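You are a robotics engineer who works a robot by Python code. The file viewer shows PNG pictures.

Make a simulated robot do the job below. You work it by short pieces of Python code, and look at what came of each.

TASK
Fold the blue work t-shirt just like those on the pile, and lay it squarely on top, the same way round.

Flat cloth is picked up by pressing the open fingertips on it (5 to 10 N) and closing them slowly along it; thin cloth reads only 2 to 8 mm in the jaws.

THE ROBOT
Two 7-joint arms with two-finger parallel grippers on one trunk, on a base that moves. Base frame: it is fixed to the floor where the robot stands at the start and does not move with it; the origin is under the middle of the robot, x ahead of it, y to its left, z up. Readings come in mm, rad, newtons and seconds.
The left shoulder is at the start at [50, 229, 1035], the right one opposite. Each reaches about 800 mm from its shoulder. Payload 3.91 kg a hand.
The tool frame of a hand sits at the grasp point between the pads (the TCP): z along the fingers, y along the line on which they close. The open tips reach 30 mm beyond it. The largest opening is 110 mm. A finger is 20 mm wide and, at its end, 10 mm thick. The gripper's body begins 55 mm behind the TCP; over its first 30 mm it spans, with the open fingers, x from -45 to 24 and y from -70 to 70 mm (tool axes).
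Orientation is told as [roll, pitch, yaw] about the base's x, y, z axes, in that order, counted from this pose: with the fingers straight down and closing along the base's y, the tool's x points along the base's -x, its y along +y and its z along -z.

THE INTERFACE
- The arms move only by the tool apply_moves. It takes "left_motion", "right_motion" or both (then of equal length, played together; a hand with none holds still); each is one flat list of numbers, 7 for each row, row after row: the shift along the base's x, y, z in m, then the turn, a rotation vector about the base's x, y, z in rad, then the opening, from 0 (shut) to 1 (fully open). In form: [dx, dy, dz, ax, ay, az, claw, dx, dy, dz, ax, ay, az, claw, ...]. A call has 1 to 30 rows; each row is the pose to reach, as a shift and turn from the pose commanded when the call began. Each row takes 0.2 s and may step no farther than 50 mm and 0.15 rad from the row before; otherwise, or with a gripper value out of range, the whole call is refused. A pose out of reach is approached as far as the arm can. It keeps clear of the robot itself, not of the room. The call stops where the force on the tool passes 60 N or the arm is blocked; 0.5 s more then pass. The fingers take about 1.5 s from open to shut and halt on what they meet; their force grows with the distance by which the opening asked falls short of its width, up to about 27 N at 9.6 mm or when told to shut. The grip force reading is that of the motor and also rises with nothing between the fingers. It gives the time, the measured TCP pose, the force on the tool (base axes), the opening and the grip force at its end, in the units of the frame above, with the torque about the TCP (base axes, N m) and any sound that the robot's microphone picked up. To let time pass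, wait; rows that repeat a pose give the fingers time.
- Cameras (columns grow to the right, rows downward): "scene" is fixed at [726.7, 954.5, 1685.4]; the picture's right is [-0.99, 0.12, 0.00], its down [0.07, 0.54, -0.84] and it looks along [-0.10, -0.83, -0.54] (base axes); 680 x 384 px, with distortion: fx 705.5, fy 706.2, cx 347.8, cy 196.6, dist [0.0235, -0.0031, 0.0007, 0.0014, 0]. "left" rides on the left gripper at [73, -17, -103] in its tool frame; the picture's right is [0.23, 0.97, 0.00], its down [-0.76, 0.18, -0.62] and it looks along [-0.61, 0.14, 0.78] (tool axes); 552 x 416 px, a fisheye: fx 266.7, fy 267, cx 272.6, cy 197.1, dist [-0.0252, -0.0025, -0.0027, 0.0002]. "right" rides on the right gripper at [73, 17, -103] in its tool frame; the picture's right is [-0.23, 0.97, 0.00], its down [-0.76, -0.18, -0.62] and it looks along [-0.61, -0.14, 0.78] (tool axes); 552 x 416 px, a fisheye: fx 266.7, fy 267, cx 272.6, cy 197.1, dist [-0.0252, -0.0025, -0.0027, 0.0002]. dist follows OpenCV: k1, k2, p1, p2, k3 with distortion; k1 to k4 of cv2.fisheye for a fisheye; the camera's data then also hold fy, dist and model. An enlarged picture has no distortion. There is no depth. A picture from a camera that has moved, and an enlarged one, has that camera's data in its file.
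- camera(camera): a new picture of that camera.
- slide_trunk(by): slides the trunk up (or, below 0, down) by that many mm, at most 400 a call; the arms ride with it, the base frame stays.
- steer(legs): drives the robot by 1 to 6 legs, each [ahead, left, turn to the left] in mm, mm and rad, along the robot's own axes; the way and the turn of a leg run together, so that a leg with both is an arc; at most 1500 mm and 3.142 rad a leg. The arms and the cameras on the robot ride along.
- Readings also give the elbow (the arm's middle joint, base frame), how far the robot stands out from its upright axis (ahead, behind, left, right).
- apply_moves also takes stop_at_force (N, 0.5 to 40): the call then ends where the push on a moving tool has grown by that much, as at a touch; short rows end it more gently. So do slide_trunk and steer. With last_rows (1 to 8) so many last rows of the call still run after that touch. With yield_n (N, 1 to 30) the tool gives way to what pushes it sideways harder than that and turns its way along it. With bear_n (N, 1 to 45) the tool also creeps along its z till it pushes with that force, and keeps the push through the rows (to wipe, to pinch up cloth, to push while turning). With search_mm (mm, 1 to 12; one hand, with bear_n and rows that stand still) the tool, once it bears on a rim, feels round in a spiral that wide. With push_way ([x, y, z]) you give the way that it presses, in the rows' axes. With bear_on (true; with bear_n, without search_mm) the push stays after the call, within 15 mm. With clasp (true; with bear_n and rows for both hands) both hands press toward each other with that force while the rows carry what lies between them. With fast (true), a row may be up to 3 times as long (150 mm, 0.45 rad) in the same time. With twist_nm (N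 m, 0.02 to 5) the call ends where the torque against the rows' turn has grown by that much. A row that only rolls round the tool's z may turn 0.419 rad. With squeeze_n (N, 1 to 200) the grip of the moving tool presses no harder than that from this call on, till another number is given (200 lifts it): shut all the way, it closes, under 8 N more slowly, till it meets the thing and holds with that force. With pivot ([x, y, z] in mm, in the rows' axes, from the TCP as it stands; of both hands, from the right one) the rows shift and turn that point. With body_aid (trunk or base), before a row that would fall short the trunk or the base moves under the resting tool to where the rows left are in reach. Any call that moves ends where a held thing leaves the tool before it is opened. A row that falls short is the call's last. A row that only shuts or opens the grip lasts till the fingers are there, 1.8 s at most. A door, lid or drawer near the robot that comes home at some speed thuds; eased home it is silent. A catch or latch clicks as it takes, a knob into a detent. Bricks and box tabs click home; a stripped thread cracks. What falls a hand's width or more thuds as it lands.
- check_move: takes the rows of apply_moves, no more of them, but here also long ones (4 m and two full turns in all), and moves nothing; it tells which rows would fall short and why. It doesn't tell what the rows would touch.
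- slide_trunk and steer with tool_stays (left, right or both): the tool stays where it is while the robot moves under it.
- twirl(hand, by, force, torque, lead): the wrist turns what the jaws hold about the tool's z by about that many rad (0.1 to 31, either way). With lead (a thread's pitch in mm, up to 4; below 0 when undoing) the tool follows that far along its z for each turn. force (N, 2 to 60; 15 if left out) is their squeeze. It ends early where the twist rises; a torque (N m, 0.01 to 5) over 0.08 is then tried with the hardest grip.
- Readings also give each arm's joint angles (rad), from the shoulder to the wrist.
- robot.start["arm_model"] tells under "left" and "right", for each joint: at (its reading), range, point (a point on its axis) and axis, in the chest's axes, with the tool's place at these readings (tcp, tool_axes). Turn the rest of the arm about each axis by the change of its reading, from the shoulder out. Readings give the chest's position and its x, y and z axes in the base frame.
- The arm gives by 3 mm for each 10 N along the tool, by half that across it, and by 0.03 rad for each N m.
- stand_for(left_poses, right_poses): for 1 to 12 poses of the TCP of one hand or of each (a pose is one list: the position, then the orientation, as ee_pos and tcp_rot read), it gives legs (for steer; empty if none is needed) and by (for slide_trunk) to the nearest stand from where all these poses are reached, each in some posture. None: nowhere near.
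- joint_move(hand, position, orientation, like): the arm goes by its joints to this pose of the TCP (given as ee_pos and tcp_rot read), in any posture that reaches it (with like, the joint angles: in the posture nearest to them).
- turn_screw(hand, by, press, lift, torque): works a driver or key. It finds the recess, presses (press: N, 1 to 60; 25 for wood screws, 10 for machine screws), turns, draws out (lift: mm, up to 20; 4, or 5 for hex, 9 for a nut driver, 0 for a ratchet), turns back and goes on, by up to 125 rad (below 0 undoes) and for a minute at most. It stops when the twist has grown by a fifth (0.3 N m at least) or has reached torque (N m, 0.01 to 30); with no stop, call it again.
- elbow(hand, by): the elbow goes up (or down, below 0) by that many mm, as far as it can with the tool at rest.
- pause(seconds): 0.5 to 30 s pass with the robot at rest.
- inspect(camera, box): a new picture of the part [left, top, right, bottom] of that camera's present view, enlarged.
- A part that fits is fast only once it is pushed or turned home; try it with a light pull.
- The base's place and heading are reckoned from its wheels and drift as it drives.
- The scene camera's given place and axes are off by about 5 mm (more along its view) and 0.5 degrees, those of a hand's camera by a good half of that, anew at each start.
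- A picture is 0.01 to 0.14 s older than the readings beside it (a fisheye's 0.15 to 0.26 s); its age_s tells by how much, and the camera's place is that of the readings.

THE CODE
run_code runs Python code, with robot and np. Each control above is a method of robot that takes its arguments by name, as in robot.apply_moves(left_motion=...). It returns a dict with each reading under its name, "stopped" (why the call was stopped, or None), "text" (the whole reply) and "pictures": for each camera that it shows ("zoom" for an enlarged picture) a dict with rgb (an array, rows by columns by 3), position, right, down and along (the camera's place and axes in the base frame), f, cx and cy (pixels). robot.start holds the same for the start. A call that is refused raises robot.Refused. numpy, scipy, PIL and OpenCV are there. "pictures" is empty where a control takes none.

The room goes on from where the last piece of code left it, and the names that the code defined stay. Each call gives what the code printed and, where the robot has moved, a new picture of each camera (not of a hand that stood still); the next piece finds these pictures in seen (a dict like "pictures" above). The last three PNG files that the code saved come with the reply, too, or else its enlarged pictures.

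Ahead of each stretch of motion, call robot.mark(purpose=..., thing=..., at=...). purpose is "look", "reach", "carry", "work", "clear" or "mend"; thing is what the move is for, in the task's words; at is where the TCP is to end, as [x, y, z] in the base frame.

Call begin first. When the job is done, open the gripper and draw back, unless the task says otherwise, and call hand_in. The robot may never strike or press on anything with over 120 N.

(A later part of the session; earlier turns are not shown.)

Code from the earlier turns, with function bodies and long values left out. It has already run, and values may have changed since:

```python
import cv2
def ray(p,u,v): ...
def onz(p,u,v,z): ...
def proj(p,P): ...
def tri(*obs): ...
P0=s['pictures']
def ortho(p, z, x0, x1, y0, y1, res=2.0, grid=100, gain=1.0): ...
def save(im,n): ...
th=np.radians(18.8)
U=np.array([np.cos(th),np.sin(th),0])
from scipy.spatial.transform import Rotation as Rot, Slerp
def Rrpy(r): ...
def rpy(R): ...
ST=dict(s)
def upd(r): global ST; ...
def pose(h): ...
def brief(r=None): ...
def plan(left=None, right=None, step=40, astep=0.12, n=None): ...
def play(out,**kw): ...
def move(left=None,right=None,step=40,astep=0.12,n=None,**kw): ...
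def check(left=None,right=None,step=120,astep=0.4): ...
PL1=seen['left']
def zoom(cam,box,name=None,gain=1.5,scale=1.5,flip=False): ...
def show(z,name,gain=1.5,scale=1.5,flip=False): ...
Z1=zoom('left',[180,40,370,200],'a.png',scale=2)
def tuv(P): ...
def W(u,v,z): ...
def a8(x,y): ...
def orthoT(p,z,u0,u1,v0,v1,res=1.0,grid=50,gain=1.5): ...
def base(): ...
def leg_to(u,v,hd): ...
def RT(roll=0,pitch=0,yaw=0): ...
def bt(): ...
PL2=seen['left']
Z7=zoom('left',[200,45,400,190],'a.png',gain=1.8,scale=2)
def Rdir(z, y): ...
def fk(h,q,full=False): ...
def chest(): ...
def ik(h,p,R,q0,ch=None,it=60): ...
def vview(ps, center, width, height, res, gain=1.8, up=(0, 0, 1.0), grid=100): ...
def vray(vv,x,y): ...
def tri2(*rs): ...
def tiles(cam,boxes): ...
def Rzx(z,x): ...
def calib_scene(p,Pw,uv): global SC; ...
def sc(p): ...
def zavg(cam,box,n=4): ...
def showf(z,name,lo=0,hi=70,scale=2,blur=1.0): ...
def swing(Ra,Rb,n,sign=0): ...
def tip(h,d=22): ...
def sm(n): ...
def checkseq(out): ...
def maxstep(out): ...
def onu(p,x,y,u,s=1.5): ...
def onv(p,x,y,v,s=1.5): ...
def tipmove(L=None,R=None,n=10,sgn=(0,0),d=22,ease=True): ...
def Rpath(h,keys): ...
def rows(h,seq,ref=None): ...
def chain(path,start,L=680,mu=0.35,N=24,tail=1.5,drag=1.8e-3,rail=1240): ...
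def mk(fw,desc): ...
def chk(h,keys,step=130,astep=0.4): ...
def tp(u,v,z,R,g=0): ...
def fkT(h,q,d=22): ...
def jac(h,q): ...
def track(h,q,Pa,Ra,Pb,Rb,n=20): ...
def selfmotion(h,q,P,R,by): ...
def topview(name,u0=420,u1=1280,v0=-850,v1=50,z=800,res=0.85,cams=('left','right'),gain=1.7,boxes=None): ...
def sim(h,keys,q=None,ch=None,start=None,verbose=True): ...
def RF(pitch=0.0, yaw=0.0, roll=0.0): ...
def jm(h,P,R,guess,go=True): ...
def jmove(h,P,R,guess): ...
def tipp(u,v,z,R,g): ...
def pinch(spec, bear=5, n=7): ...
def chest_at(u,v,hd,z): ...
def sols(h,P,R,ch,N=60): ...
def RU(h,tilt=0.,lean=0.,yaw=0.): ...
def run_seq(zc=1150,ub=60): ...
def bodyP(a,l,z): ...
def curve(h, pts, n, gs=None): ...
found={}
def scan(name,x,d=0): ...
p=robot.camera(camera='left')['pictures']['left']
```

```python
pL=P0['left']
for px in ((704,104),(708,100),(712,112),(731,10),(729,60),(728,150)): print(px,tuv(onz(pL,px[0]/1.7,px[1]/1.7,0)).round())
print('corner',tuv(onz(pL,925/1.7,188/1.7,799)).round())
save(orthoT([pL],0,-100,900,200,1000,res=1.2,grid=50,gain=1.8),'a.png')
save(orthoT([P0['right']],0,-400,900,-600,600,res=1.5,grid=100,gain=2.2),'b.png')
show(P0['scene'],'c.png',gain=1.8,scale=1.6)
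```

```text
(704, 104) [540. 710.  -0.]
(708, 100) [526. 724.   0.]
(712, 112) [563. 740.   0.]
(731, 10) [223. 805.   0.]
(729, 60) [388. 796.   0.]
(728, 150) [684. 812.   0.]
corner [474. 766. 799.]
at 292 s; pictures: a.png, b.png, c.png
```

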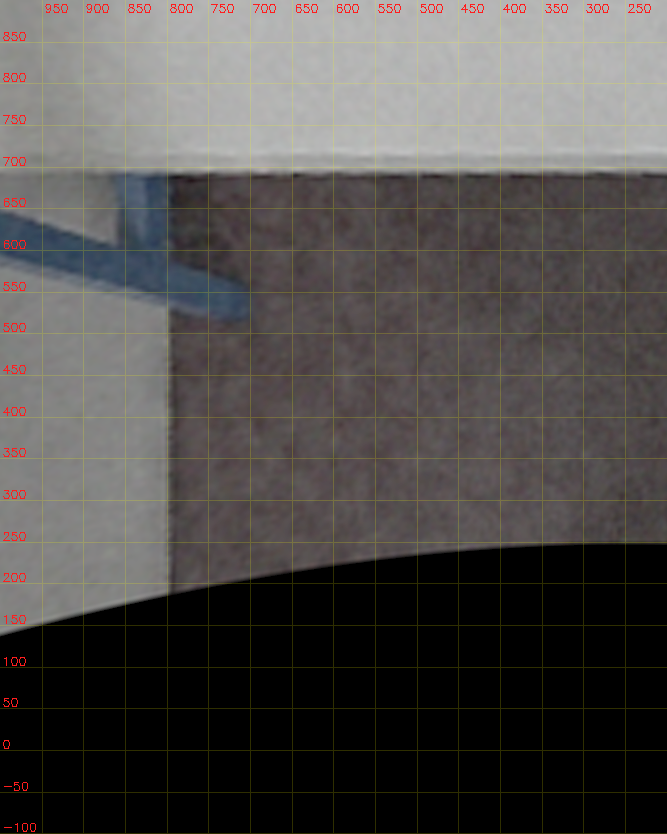

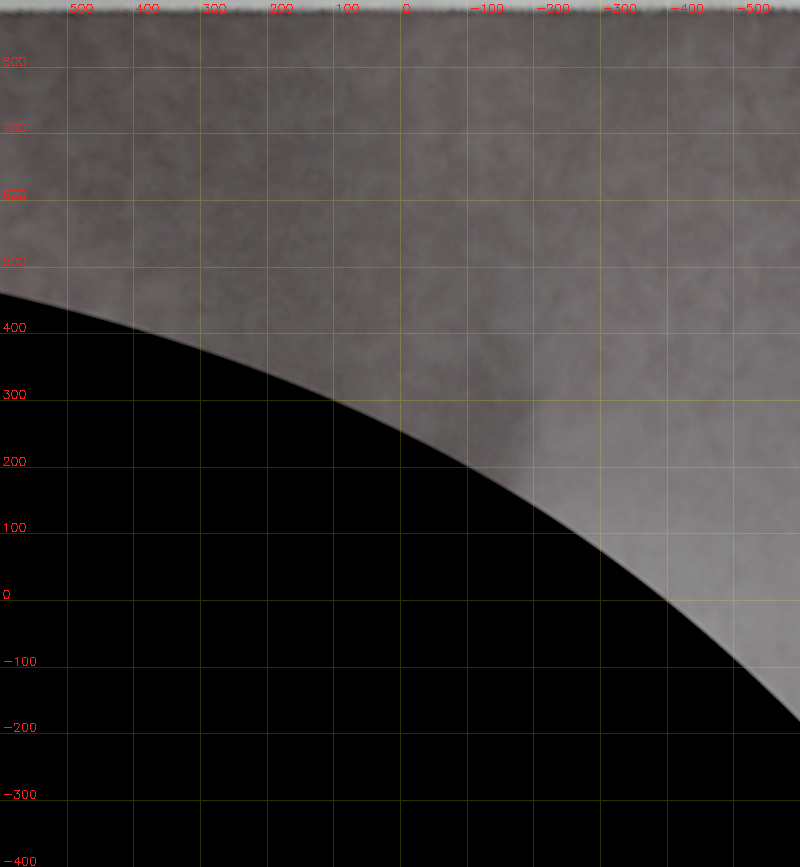

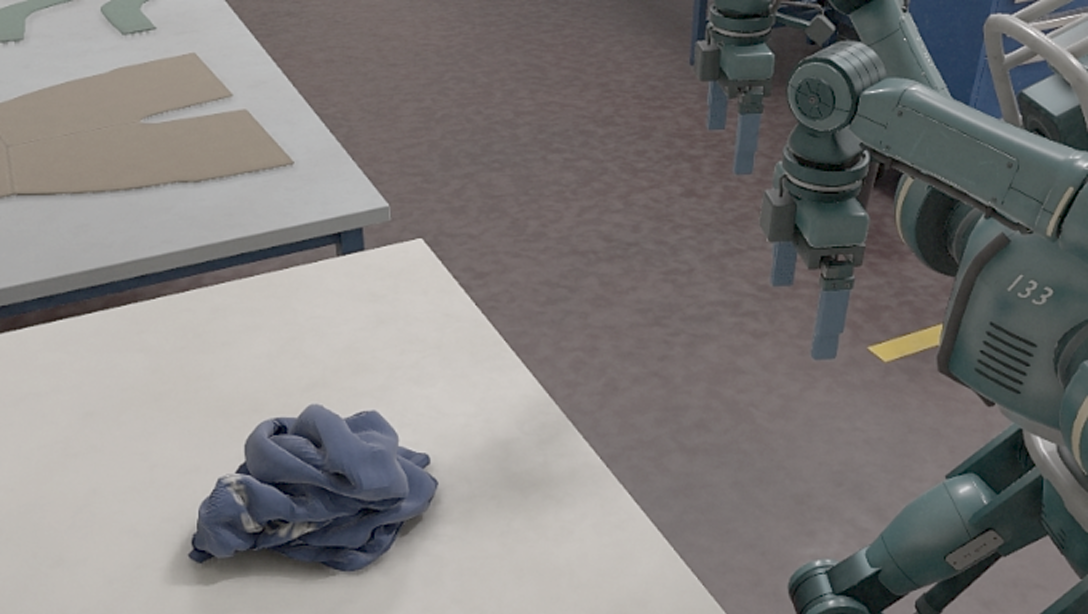

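```python
PV=555  # pile centre in the present frame (to be re-measured)
def simq(h,seq,q,ch,start,tag=''):
    Pa,Ra=start;ev=-1e9;err=0;Q=[]
    for Pb,Rb,*_ in seq:
        rv=Rot.from_matrix(Rb@Ra.T).as_rotvec();n=max(2,int(np.linalg.norm(Pb-Pa)/15),int(np.linalg.norm(rv)/0.05))
        for f in np.arange(1,n+1)/n:
            q,e1,e2,el=ik(h,Pa+(Pb-Pa)*f,Rot.from_rotvec(rv*f).as_matrix()@Ra,q,ch=ch,it=12);err=max(err,e1,e2*200);ev=max(ev,el[1]);Q.append(q)
        Pa,Ra=Pb,Rb
    Q=np.array(Q);print(f'  {h:5s} {tag:8s} q',q.round(2),'elbow',el.round(),'max v',round(ev),'err',round(err,1),'min j4 j5 j6',Q[:,3].min().round(2),Q[:,4].min().round(2),Q[:,5].min().round(2))
    return q
def xform(P,R,Bfrom,Bto):
    Rz=Rot.from_euler('z',Bto[2]-Bfrom[2]).as_matrix()
    return Rz@(P-W(Bfrom[0],Bfrom[1],0))+W(Bto[0],Bto[1],0),Rz@R
def trial(B,zc,ride,keys1,keys2,yaws=(0.05,0.12)):
    Bn=(*tuv(base()[0])[:2],base()[1]-th)
    for h,s,yw in (('left',1,yaws[0]),('right',-1,yaws[1])):
        mk=lambda k:tipp(k[0],PV+s*112.5,k[1],RU(h,k[2],0.02,yw*k[3]),0)
        carry=mk(keys1[0]);cn=xform(carry[0],carry[1],B,Bn)
        p,R=pose(h);dz=zc-ST['chest position'][2]
        q=simq(h,[cn],np.array(ST[h+'_joint angles']),chest_at(*Bn,zc),(p+[0,0,dz],R),'lift')
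        ch=chest_at(*B,zc);prev=carry
        for k in keys1[1:]:
            q=simq(h,[mk(k)],q,ch,prev[:2],str(k[:2]));prev=mk(k)
        B2=(B[0]-ride,B[1],B[2]);ch=chest_at(*B2,zc);prev=(prev[0]-U*ride,prev[1])
        for k in keys2:
            q=simq(h,[mk(k)],q,ch,prev[:2],str(k[:2]));prev=mk(k)
trial((330,320,0.16),1200,110,[(1000,1200,0.6,1),(1125,1160,1.15,1),(1075,1065,0.75,1),(1015,985,0.45,0.7)],[(875,872,0.35,0.3)])
```

```text
left  lift     q [ 1.84  0.46 -1.43  0.85 -1.71  1.34 -1.28] elbow [ 665.   19. 1279.] max v 22 err 0.0 min j4 j5 j6 0.85 -1.71 1.34
  left  (1125, 1160) q [ 1.62  0.34 -1.44  0.64 -1.96  0.57 -1.23] elbow [ 626.  686. 1216.] max v 719 err 0.0 min j4 j5 j6 0.64 -1.96 0.57
  left  (1075, 1065) q [ 1.58  0.34 -1.45  0.65 -1.81  0.91 -1.34] elbow [ 626.  688. 1205.] max v 692 err 0.0 min j4 j5 j6 0.65 -1.94 0.62
  left  (1015, 985) q [ 1.51  0.38 -1.48  0.71 -1.73  1.13 -1.36] elbow [ 620.  699. 1184.] max v 699 err 0.0 min j4 j5 j6 0.67 -1.8 0.95
  left  (875, 872) q [ 1.34  0.37 -1.51  0.67 -1.73  1.04 -1.4 ] elbow [ 505.  694. 1134.] max v 701 err 0.2 min j4 j5 j6 0.67 -1.74 1.04
  right lift     q [ 1.89 -0.1  -1.5   0.67 -1.82  1.41 -0.77] elbow [ 672. -509. 1298.] max v -509 err 0.2 min j4 j5 j6 0.67 -1.82 1.41
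  right (1125, 1160) q [ 1.71 -0.13 -1.73  0.53 -2.28  0.79 -0.5 ] elbow [ 705.  210. 1238.] max v 210 err 0.0 min j4 j5 j6 0.53 -2.28 0.79
  right (1075, 1065) q [ 1.63 -0.15 -1.62  0.5  -2.    1.02 -0.75] elbow [ 705.  217. 1217.] max v 217 err 0.0 min j4 j5 j6 0.5 -2.24 0.82
  right (1015, 985) q [ 1.54 -0.17 -1.58  0.51 -1.89  1.21 -0.77] elbow [ 703.  222. 1191.] max v 222 err 0.0 min j4 j5 j6 0.51 -1.99 1.06
  right (875, 872) q [ 1.36 -0.24 -1.61  0.38 -1.9   1.12 -0.75] elbow [ 578.  241. 1137.] max v 241 err 0.2 min j4 j5 j6 0.38 -1.9 1.12
at 292 s; pictures: none, as the robot has not moved
```

```python
for B in ((340,310,0.17),(340,280,0.19)):
    print(B); trial(B,1200,110,[(1105,1205,0.95,1),(1145,1150,1.2,1),(1090,1065,0.78,1),(1030,985,0.47,0.8)],[(875,872,0.28,0.5)],yaws=(0.08,0.2))
```

```text
(340, 310, 0.17)
  left  lift     q [ 1.76  0.28 -1.42  0.52 -1.8   0.89 -1.39] elbow [ 686.  -36. 1259.] max v -3 err 0.1 min j4 j5 j6 0.52 -1.82 0.89
  left  (1145, 1150) q [ 1.59  0.28 -1.47  0.53 -1.96  0.47 -1.23] elbow [ 640.  662. 1209.] max v 669 err 0.0 min j4 j5 j6 0.53 -1.96 0.47
  left  (1090, 1065) q [ 1.58  0.32 -1.47  0.6  -1.8   0.87 -1.33] elbow [ 636.  674. 1204.] max v 676 err 0.0 min j4 j5 j6 0.57 -1.95 0.52
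  left  (1030, 985) q [ 1.51  0.35 -1.49  0.65 -1.73  1.1  -1.36] elbow [ 630.  684. 1185.] max v 684 err 0.0 min j4 j5 j6 0.62 -1.79 0.91
  left  (875, 872) q [ 1.36  0.32 -1.51  0.57 -1.69  1.11 -1.44] elbow [ 518.  674. 1138.] max v 685 err 0.2 min j4 j5 j6 0.57 -1.72 1.1
  right lift     q [ 1.8  -0.15 -1.54  0.45 -2.01  0.98 -0.88] elbow [ 677. -492. 1270.] max v -492 err 0.1 min j4 j5 j6 0.45 -2.01 0.98
  right (1145, 1150) q [ 1.66 -0.11 -1.72  0.53 -2.33  0.67 -0.51] elbow [ 720.  198. 1226.] max v 203 err 0.0 min j4 j5 j6 0.5 -2.33 0.67
  right (1090, 1065) q [ 1.62 -0.12 -1.6   0.53 -2.01  0.96 -0.81] elbow [ 719.  203. 1214.] max v 203 err 0.0 min j4 j5 j6 0.53 -2.29 0.71
  right (1030, 985) q [ 1.54 -0.16 -1.57  0.49 -1.89  1.17 -0.85] elbow [ 714.  215. 1189.] max v 215 err 0.0 min j4 j5 j6 0.49 -1.99 1.0
  right (875, 872) q [ 1.36 -0.33 -1.56  0.17 -1.84  1.15 -0.94] elbow [ 574.  261. 1140.] max v 261 err 0.2 min j4 j5 j6 0.17 -1.89 1.15
(340, 280, 0.19)
  left  lift     q [ 1.76  0.17 -1.35  0.24 -1.7   0.87 -1.63] elbow [ 690.  -69. 1264.] max v -4 err 0.1 min j4 j5 j6 0.24 -1.78 0.87
  left  (1145, 1150) q [ 1.59  0.18 -1.34  0.28 -1.73  0.45 -1.63] elbow [ 644.  610. 1210.] max v 624 err 0.2 min j4 j5 j6 0.28 -1.76 0.45
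  left  (1090, 1065) q [ 1.58  0.25 -1.41  0.41 -1.73  0.86 -1.53] elbow [ 637.  630. 1205.] max v 634 err 0.1 min j4 j5 j6 0.34 -1.78 0.51
  left  (1030, 985) q [ 1.51  0.3  -1.45  0.48 -1.7   1.1  -1.52] elbow [ 630.  644. 1184.] max v 644 err 0.0 min j4 j5 j6 0.44 -1.73 0.9
  left  (875, 872) q [ 1.36  0.24 -1.46  0.35 -1.66  1.12 -1.62] elbow [ 521.  626. 1138.] max v 645 err 0.2 min j4 j5 j6 0.35 -1.69 1.1
  right lift     q [ 1.8  -0.33 -1.52  0.13 -1.96  0.92 -1.02] elbow [ 661. -439. 1267.] max v -439 err 2.5 min j4 j5 j6 0.13 -1.96 0.92
  right (1145, 1150) q [ 1.63 -0.35 -1.76  0.07 -2.08  0.56 -0.78] elbow [ 688.  243. 1213.] max v 244 err 1.4 min j4 j5 j6 0.07 -2.08 0.56
  right (1090, 1065) q [ 1.61 -0.36 -1.57  0.07 -1.87  0.89 -1.07] elbow [ 687.  245. 1211.] max v 245 err 4.8 min j4 j5 j6 0.07 -2.08 0.6
  right (1030, 985) q [ 1.54 -0.37 -1.6   0.13 -1.79  1.12 -1.  ] elbow [ 685.  247. 1190.] max v 247 err 10.9 min j4 j5 j6 0.07 -1.84 0.93
  right (875, 872) q [ 1.36 -0.37 -1.59  0.15 -1.81  1.12 -0.91] elbow [ 569.  247. 1141.] max v 248 err 7.4 min j4 j5 j6 0.13 -1.81 1.12
at 292 s; pictures: none, as the robot has not moved
```

```python
Bp=(340,310,0.17);Bn=(*tuv(base()[0])[:2],base()[1]-th)
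robot.mark(purpose='carry',thing='folded blue t-shirt, onto the pile',at=W(868,555,900).round().tolist())
upd(robot.slide_trunk(by=120)); bt()
assert ST['left_grip_width']>4 and ST['right_grip_width']>4
zl=zoom('left',[150,0,420,270],'zl.png',gain=2.0,scale=1.5)
zr=zoom('right',[140,0,410,270],'zr.png',gain=2.0,scale=1.5)
zs=zoom('scene',[60,160,380,384],'zs.png',gain=2.0,scale=1.6)
```

```text
t 293.6 stop None base uv [ 327. -330.] hd -0.015 chest z 1199.8 out [650.0, 300.0, 360.0, 350.0]
  left [ 894.4 -231.   955. ] [0.15 0.02 1.55] F [-1.2 -0.1 -1. ] w 6.9 gf 17.4 elbow [ 687.  -43. 1168.]
  right [ 901.1 -456.3  954.4] [-0.15  0.03 -1.58] F [ 0.3  0.3 -0.9] w 7.3 gf 10.1 elbow [ 680. -628. 1164.]
at 294 s; pictures: scene, right, left, zl.png, zr.png, zs.png
```

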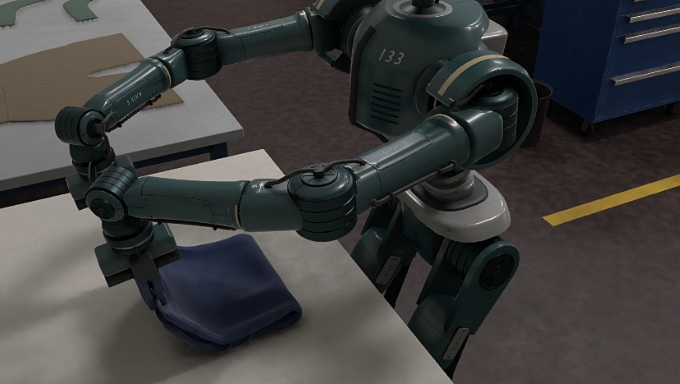

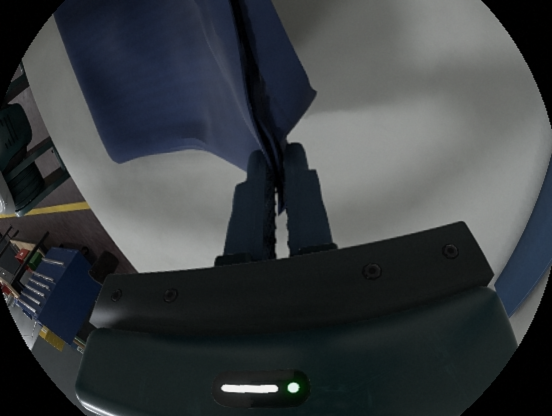

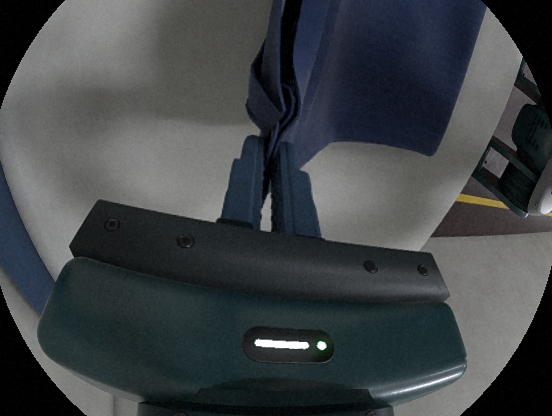

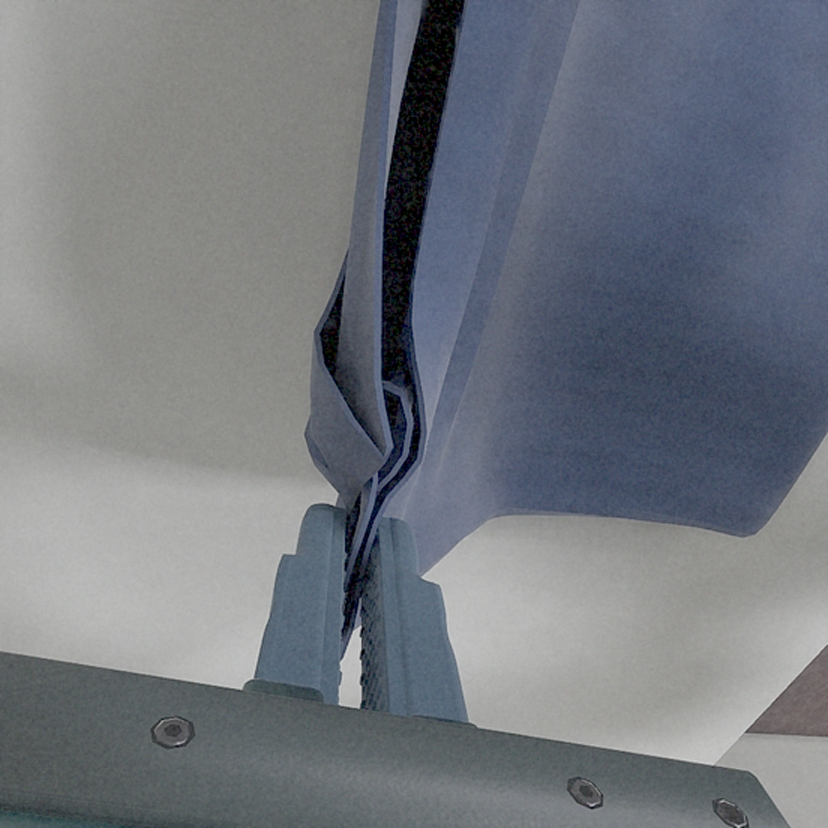

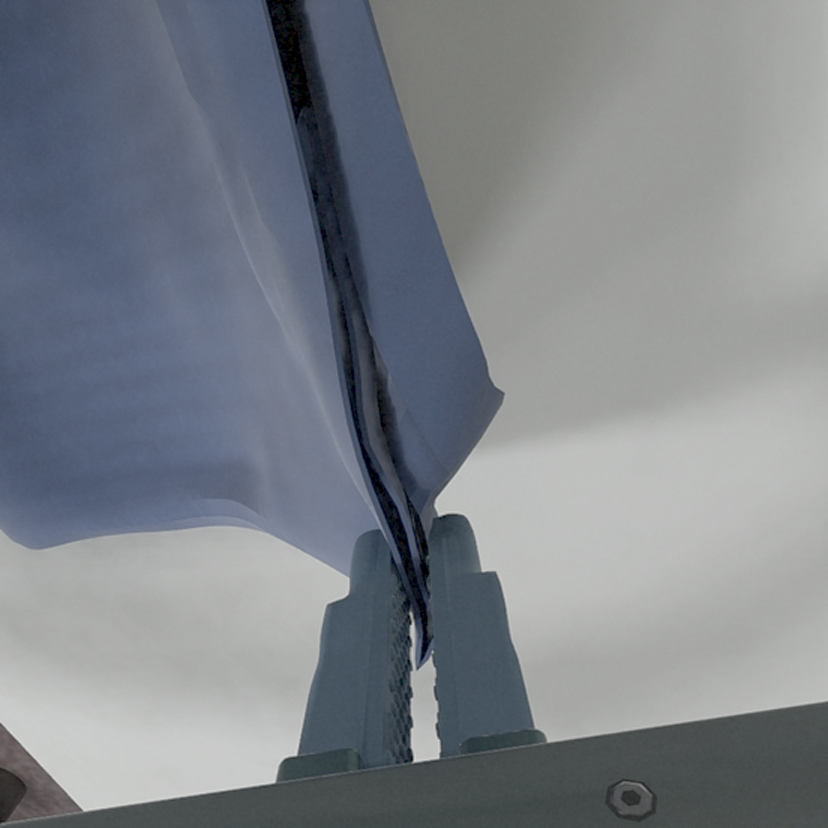

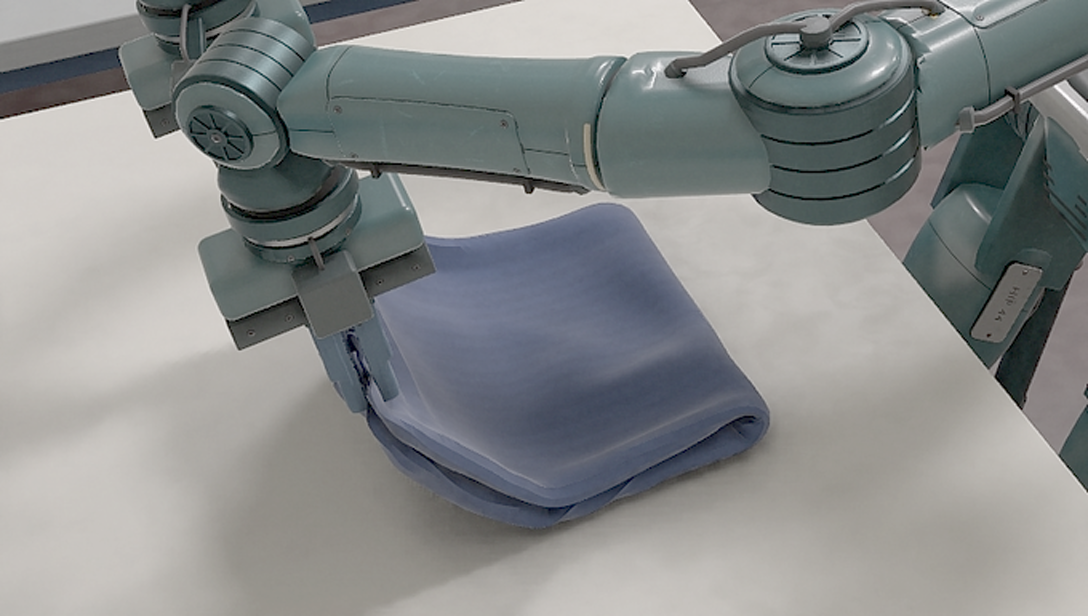

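```python
c0,C0=chest(); b0,h0=base(); print(tuv(c0).round(1),tuv(b0).round(1))
Bn=(*tuv(b0)[:2],h0-th); Bp=(334,310,0.17)
out={}
for h,s,yw in (('left',1,0.08),('right',-1,0.18)):
    P_,R_,_=tipp(1095,PV+s*112.5,1205,RU(h,0.92,0.02,yw),0); P_,R_=xform(P_,R_,Bp,Bn); tt=tuv(P_+30*R_[:,2]); t0=tuv(tip(h,30))
    Rm=Rot.from_rotvec(Rot.from_matrix(R_@pose(h)[1].T).as_rotvec()*0.45).as_matrix()@pose(h)[1]
    out[h]=curve(h,[(t0[0]+(tt[0]-t0[0])*0.42,t0[1]+(tt[1]-t0[1])*0.3,1075,Rm),(*tt,R_)],15)
    print(h,tt.round()); sim(h,out[h][4::5])
print([round(np.linalg.norm((a[0]+30*a[1][:,2])-(b[0]+30*b[1][:,2]))) for a,b in zip(out['left'],out['right'])])
ok=checkseq(out)
```

```text
[ 331.  -330.  1199.8] [ 326.7 -329.8    0. ]
left [1140. -118. 1205.]
  left [ 1.63  0.33 -1.54  1.05 -1.62  1.51 -0.89] elbow [ 683.  -22. 1217.] err 0.0 max j2 0.33
  left [ 1.75  0.37 -1.49  0.9  -1.78  1.24 -1.08] elbow [ 676.  -12. 1254.] err 0.0 max j2 0.37
  left [ 1.76  0.28 -1.42  0.53 -1.79  0.92 -1.39] elbow [ 682.  -39. 1261.] err 0.2 max j2 0.36
right [1099. -340. 1205.]
  right [ 1.61  0.28 -1.51  1.03 -1.65  1.53 -0.83] elbow [ 681. -630. 1213.] err 0.0 max j2 0.28
  right [ 1.77  0.13 -1.52  0.89 -1.86  1.31 -0.79] elbow [ 682. -583. 1262.] err 0.0 max j2 0.26
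  right [ 1.81 -0.15 -1.54  0.46 -2.01  1.03 -0.86] elbow [ 673. -496. 1273.] err 0.1 max j2 0.07
[224, 224, 224, 224, 224, 224, 225, 225, 225, 225, 225, 225, 225, 225, 225]
every row is in reach
at 294 s; pictures: scene
```

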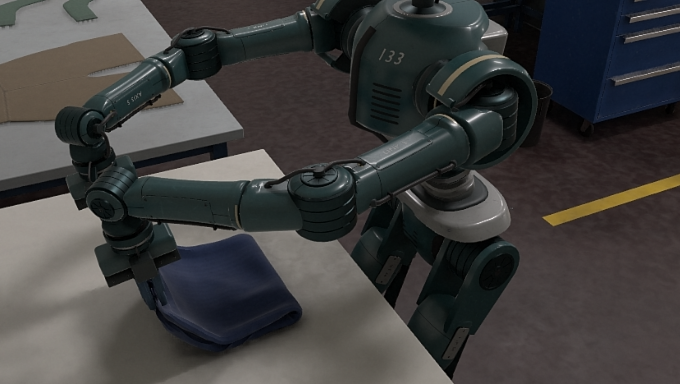

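```python
play(out); bt(); print(ST['left_joint angles'],ST['right_joint angles'])
for c in ('scene','left','right'):
    p=robot.camera(camera=c)['pictures'][c]; show(p,c+'.png',gain=1.8,scale=1.6)
```

```text
t 297.2 stop None base uv [ 327. -330.] hd -0.015 chest z 1199.8 out [820.0, 300.0, 350.0, 300.0]
  left [1117.  -114.9 1224.2] [-0.92  0.01  1.45] F [-0.3 -0.2 -1. ] w 6.5 gf 15.8 elbow [ 682.  -41. 1262.]
  right [1075.2 -340.  1223.9] [ 0.92  0.01 -1.56] F [ 0.1  1.1 -0.4] w 7.1 gf 10.0 elbow [ 673. -496. 1274.]
[1.768, 0.271, -1.41, 0.515, -1.791, 0.932, -1.398] [1.815, -0.155, -1.541, 0.454, -2.0, 1.028, -0.866]
at 298 s; pictures: scene, right, left, scene.png, left.png, right.png
```

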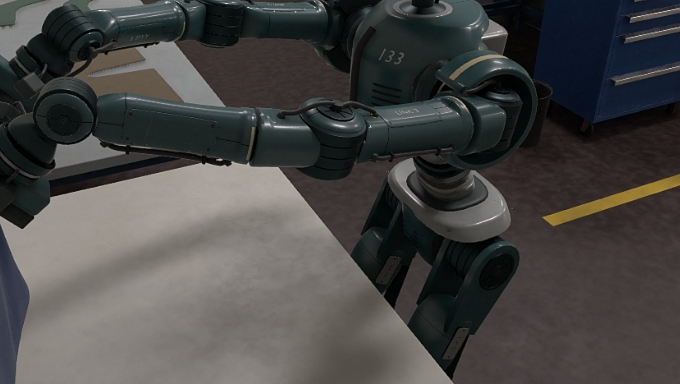

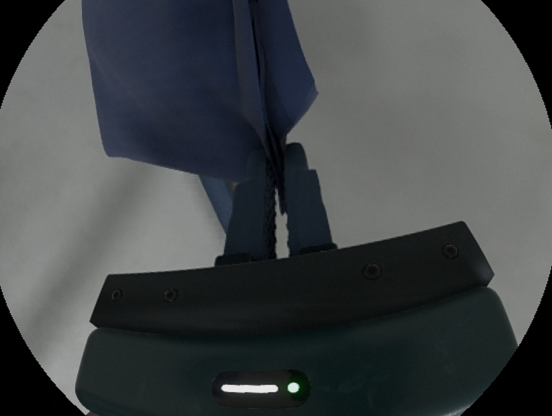

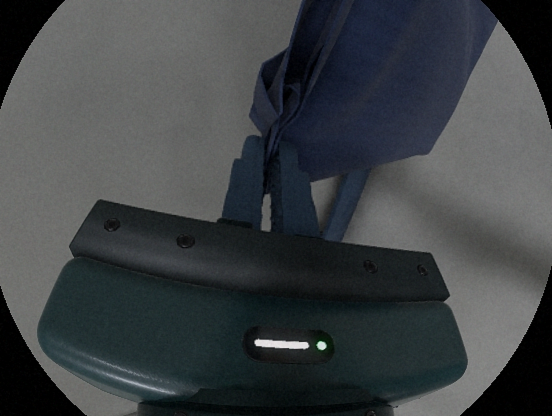

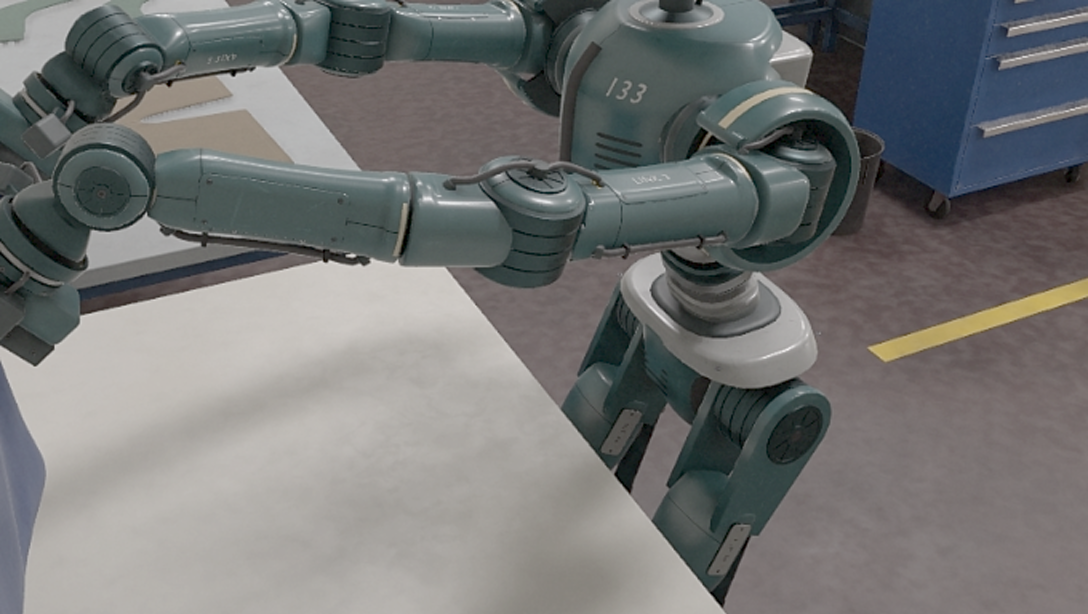

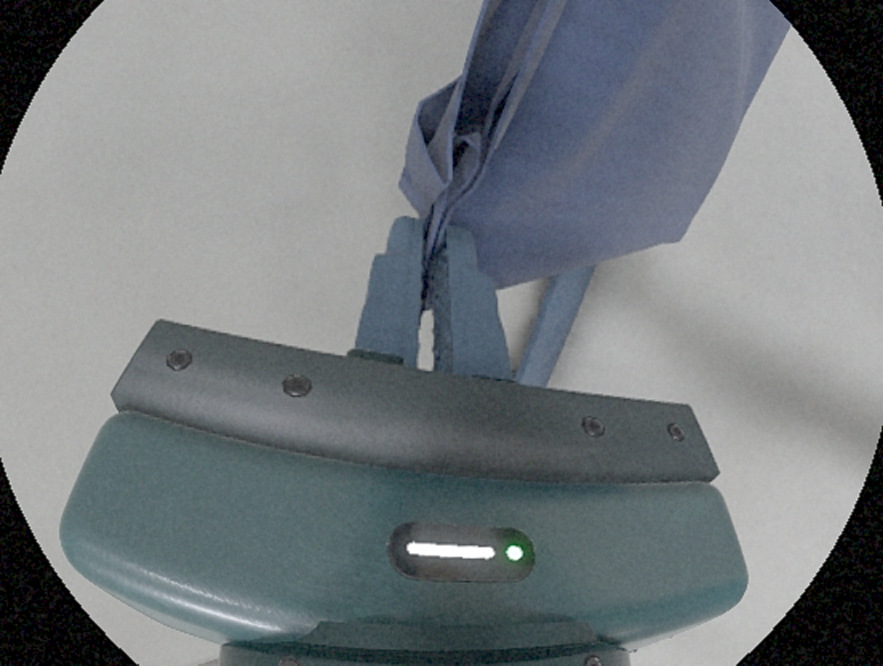

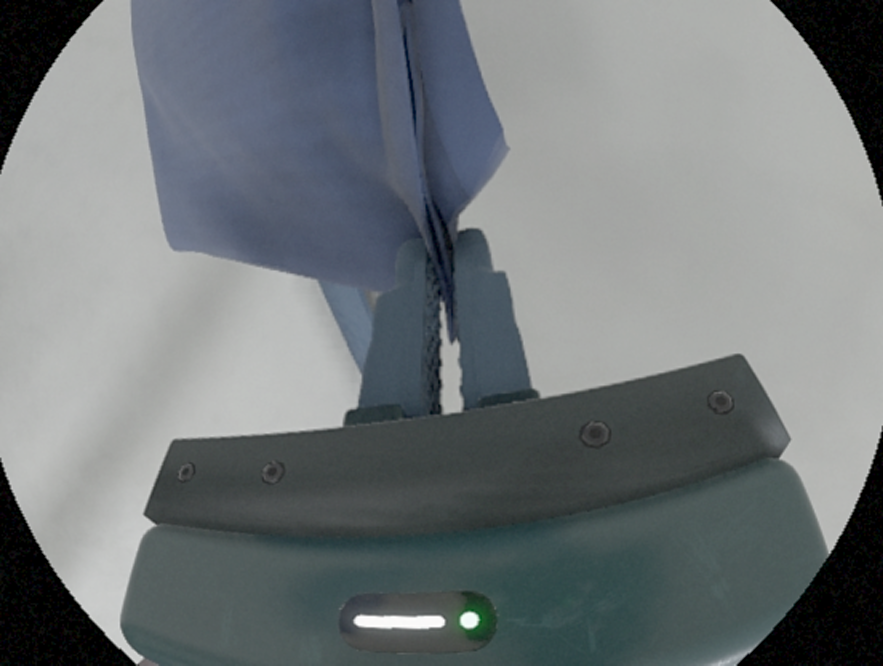

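```python
pl_=robot.camera(camera='left')['pictures']['left']; pr_=robot.camera(camera='right')['pictures']['right']
pile=np.array([W(839,413,850),W(800,480,850),W(807,634,850),W(846,696,850),W(1170,700,850),W(1160,415,850)])
ims=[]
for bv in (-50,100,220,310):
    row=[]
    for pc in (pl_,pr_):
        q=dict(pc);P_,R_=xform(np.array(pc['position']),np.eye(3),Bn,(334,bv,0.17));q['position']=P_
        for k in('right','down','along'): q[k]=R_@np.array(pc[k])
        im=np.ascontiguousarray((255*(pc['rgb']/255.)**(1/1.8)).astype(np.uint8))
        pts=np.concatenate([np.linspace(pile[i],pile[(i+1)%6],12) for i in range(6)])
        for x,y in proj(q,pts): cv2.circle(im,(int(x),int(y)),2,(255,0,0),-1)
        row.append(cv2.resize(im,None,fx=0.6,fy=0.6))
    ims.append(np.vstack(row))
save(np.hstack(ims),'a.png')
```

```text
at 298 s; pictures: a.png
```

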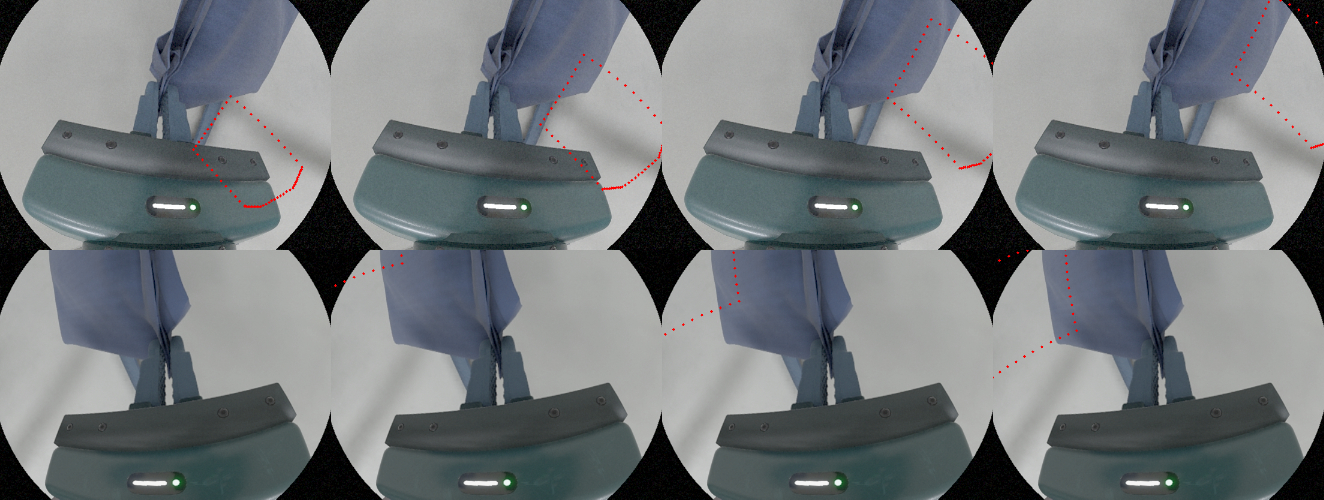

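```python
upd(robot.steer(legs=[leg_to(325,195,0.17)])); bt(); print(tuv(tip('left',30)).round(1),tuv(tip('right',30)).round(1))
pl_=robot.camera(camera='left')['pictures']['left']; pr_=robot.camera(camera='right')['pictures']['right']
zl1=zoom('left',[330,100,552,340]); zr1=zoom('right',[0,0,220,220])
save(orthoT([pl_,zl1],850,740,1320,330,900,res=0.7,gain=1.9),'a.png'); save(orthoT([pr_,zr1],850,740,1320,200,700,res=0.7,gain=1.9),'b.png')
show(zl1,'c.png',gain=1.9,scale=1.5)
```

```text
t 303.5 stop None base uv [329. 177.] hd 0.176 chest z 1199.7 out [820.0, 300.0, 350.0, 300.0]
  left [1064.7  532.8 1223.9] [-0.92  0.01  1.64] F [-0.6 -0.8 -0.9] w 6.5 gf 15.4 elbow [ 623.  527. 1262.]
  right [1064.   303.8 1223.6] [ 0.92  0.01 -1.38] F [-0.1  1.2 -0.5] w 7.1 gf 10.1 elbow [ 699.   76. 1274.]
[1088.5  534.1 1205.6] [1087.5  308.4 1205.5]
at 304 s; pictures: scene, right, left, a.png, b.png, c.png
```

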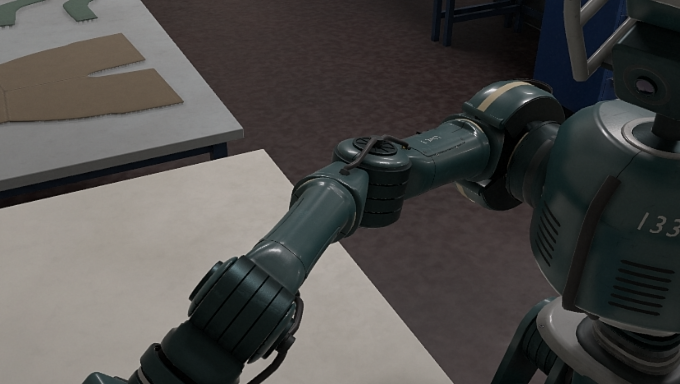

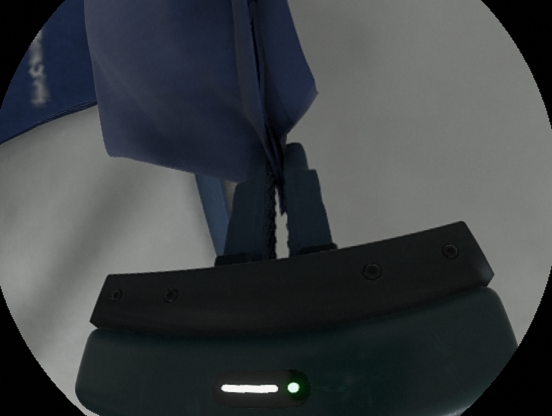

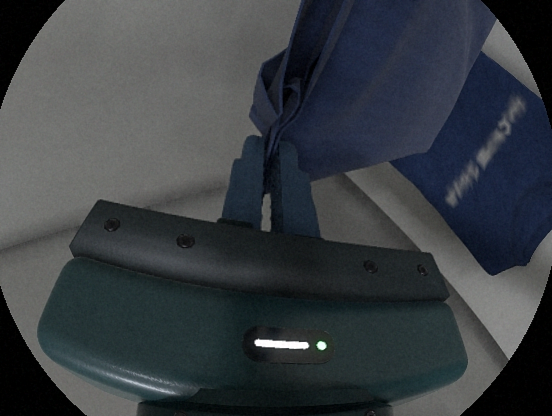

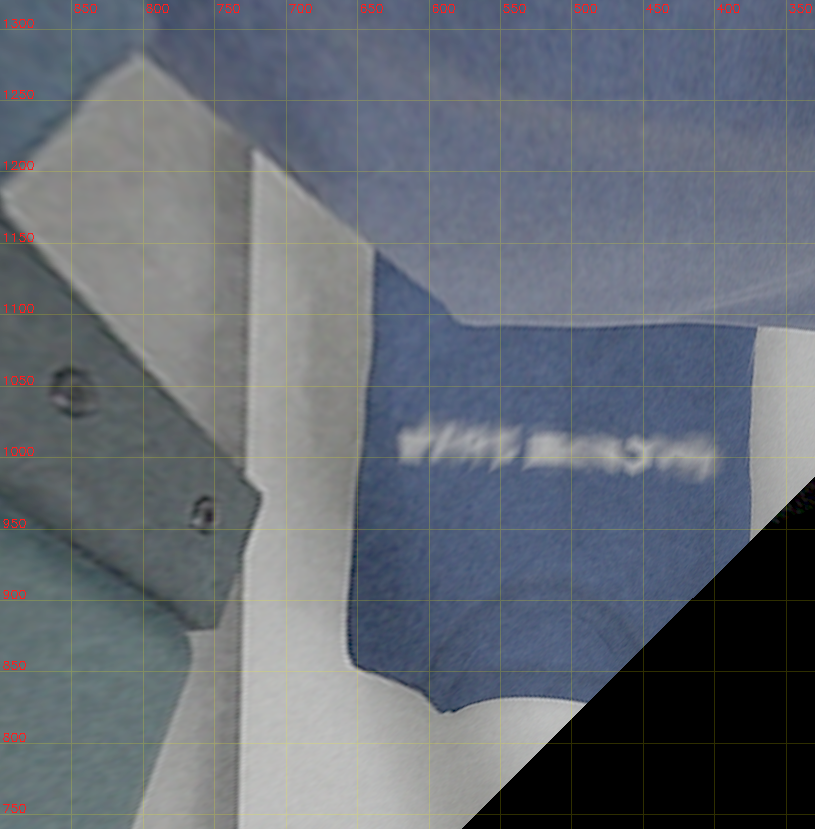

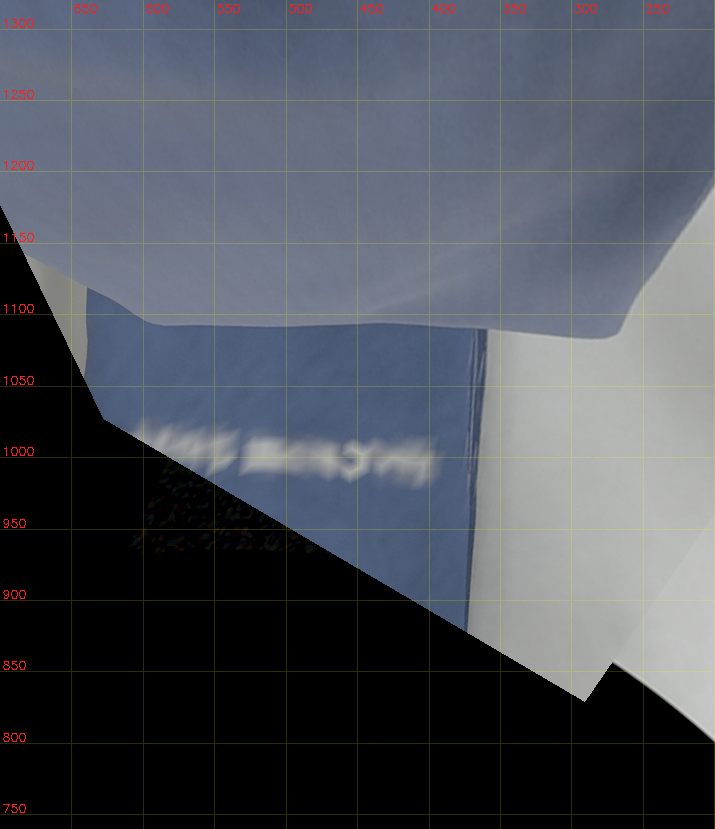

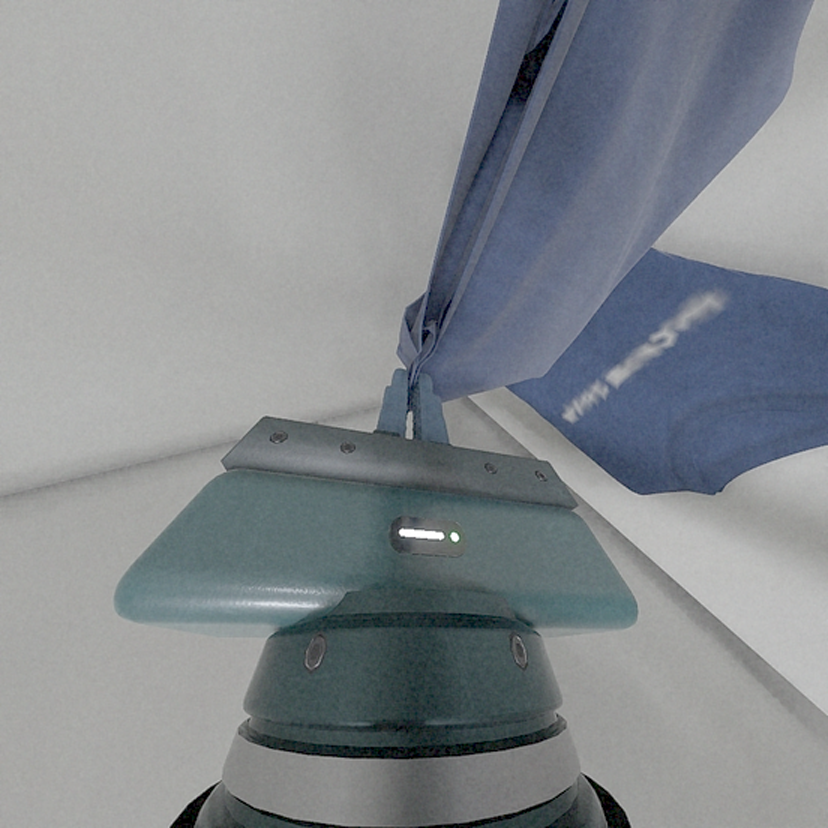

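```python
save(orthoT([PL1,Z1],850,740,1320,330,900,res=0.7,gain=1.9),'a.png'); save(orthoT([PL2,Z7],850,740,1320,330,900,res=0.7,gain=1.9),'b.png')
print('corner start',tuv(onz(Z1,480/1.6,808/1.6,799)).round(),tuv(onz(Z7,299/1.6,792/1.6,799)).round())
X,e=tri((Z1,480/1.6,808/1.6),(Z7,299/1.6,792/1.6));print(tuv(X).round(),e)
for nm,a1,a2 in (('neckR',(525,256),(688,362)),('neckL',(773,438),(775,553)),('shR',(328,253),(553,309)),('shL',(790,560),(742,650)),('farR',(84,620),(58,558)),('farL',(432,770),(312,760))):
    X,e=tri((Z1,a1[0]/1.6,a1[1]/1.6),(Z7,a2[0]/1.6,a2[1]/1.6));print(nm,tuv(X).round(),e)
zc_=zoom('left',[320,130,420,230],'c.png',gain=1.9,scale=1.4); print(tuv(np.array(zc_['position'])).round())
```

```text
corner start [1267.  788.  799.] [1269.  774.  799.]
[1303.  812.  776.] [1.9, 1.9]
neckR [796. 475. 824.] [1.5, 1.5]
neckL [801. 630. 820.] [0.8, 0.8]
shR [829. 403. 844.] [0.5, 0.5]
shL [837. 685. 841.] [0.0, 0.0]
farR [1150.  396.  840.] [2.3, 2.3]
farL [1173.  678.  836.] [1.0, 1.0]
[ 999.  456. 1302.]
at 304 s; pictures: a.png, b.png, c.png
```

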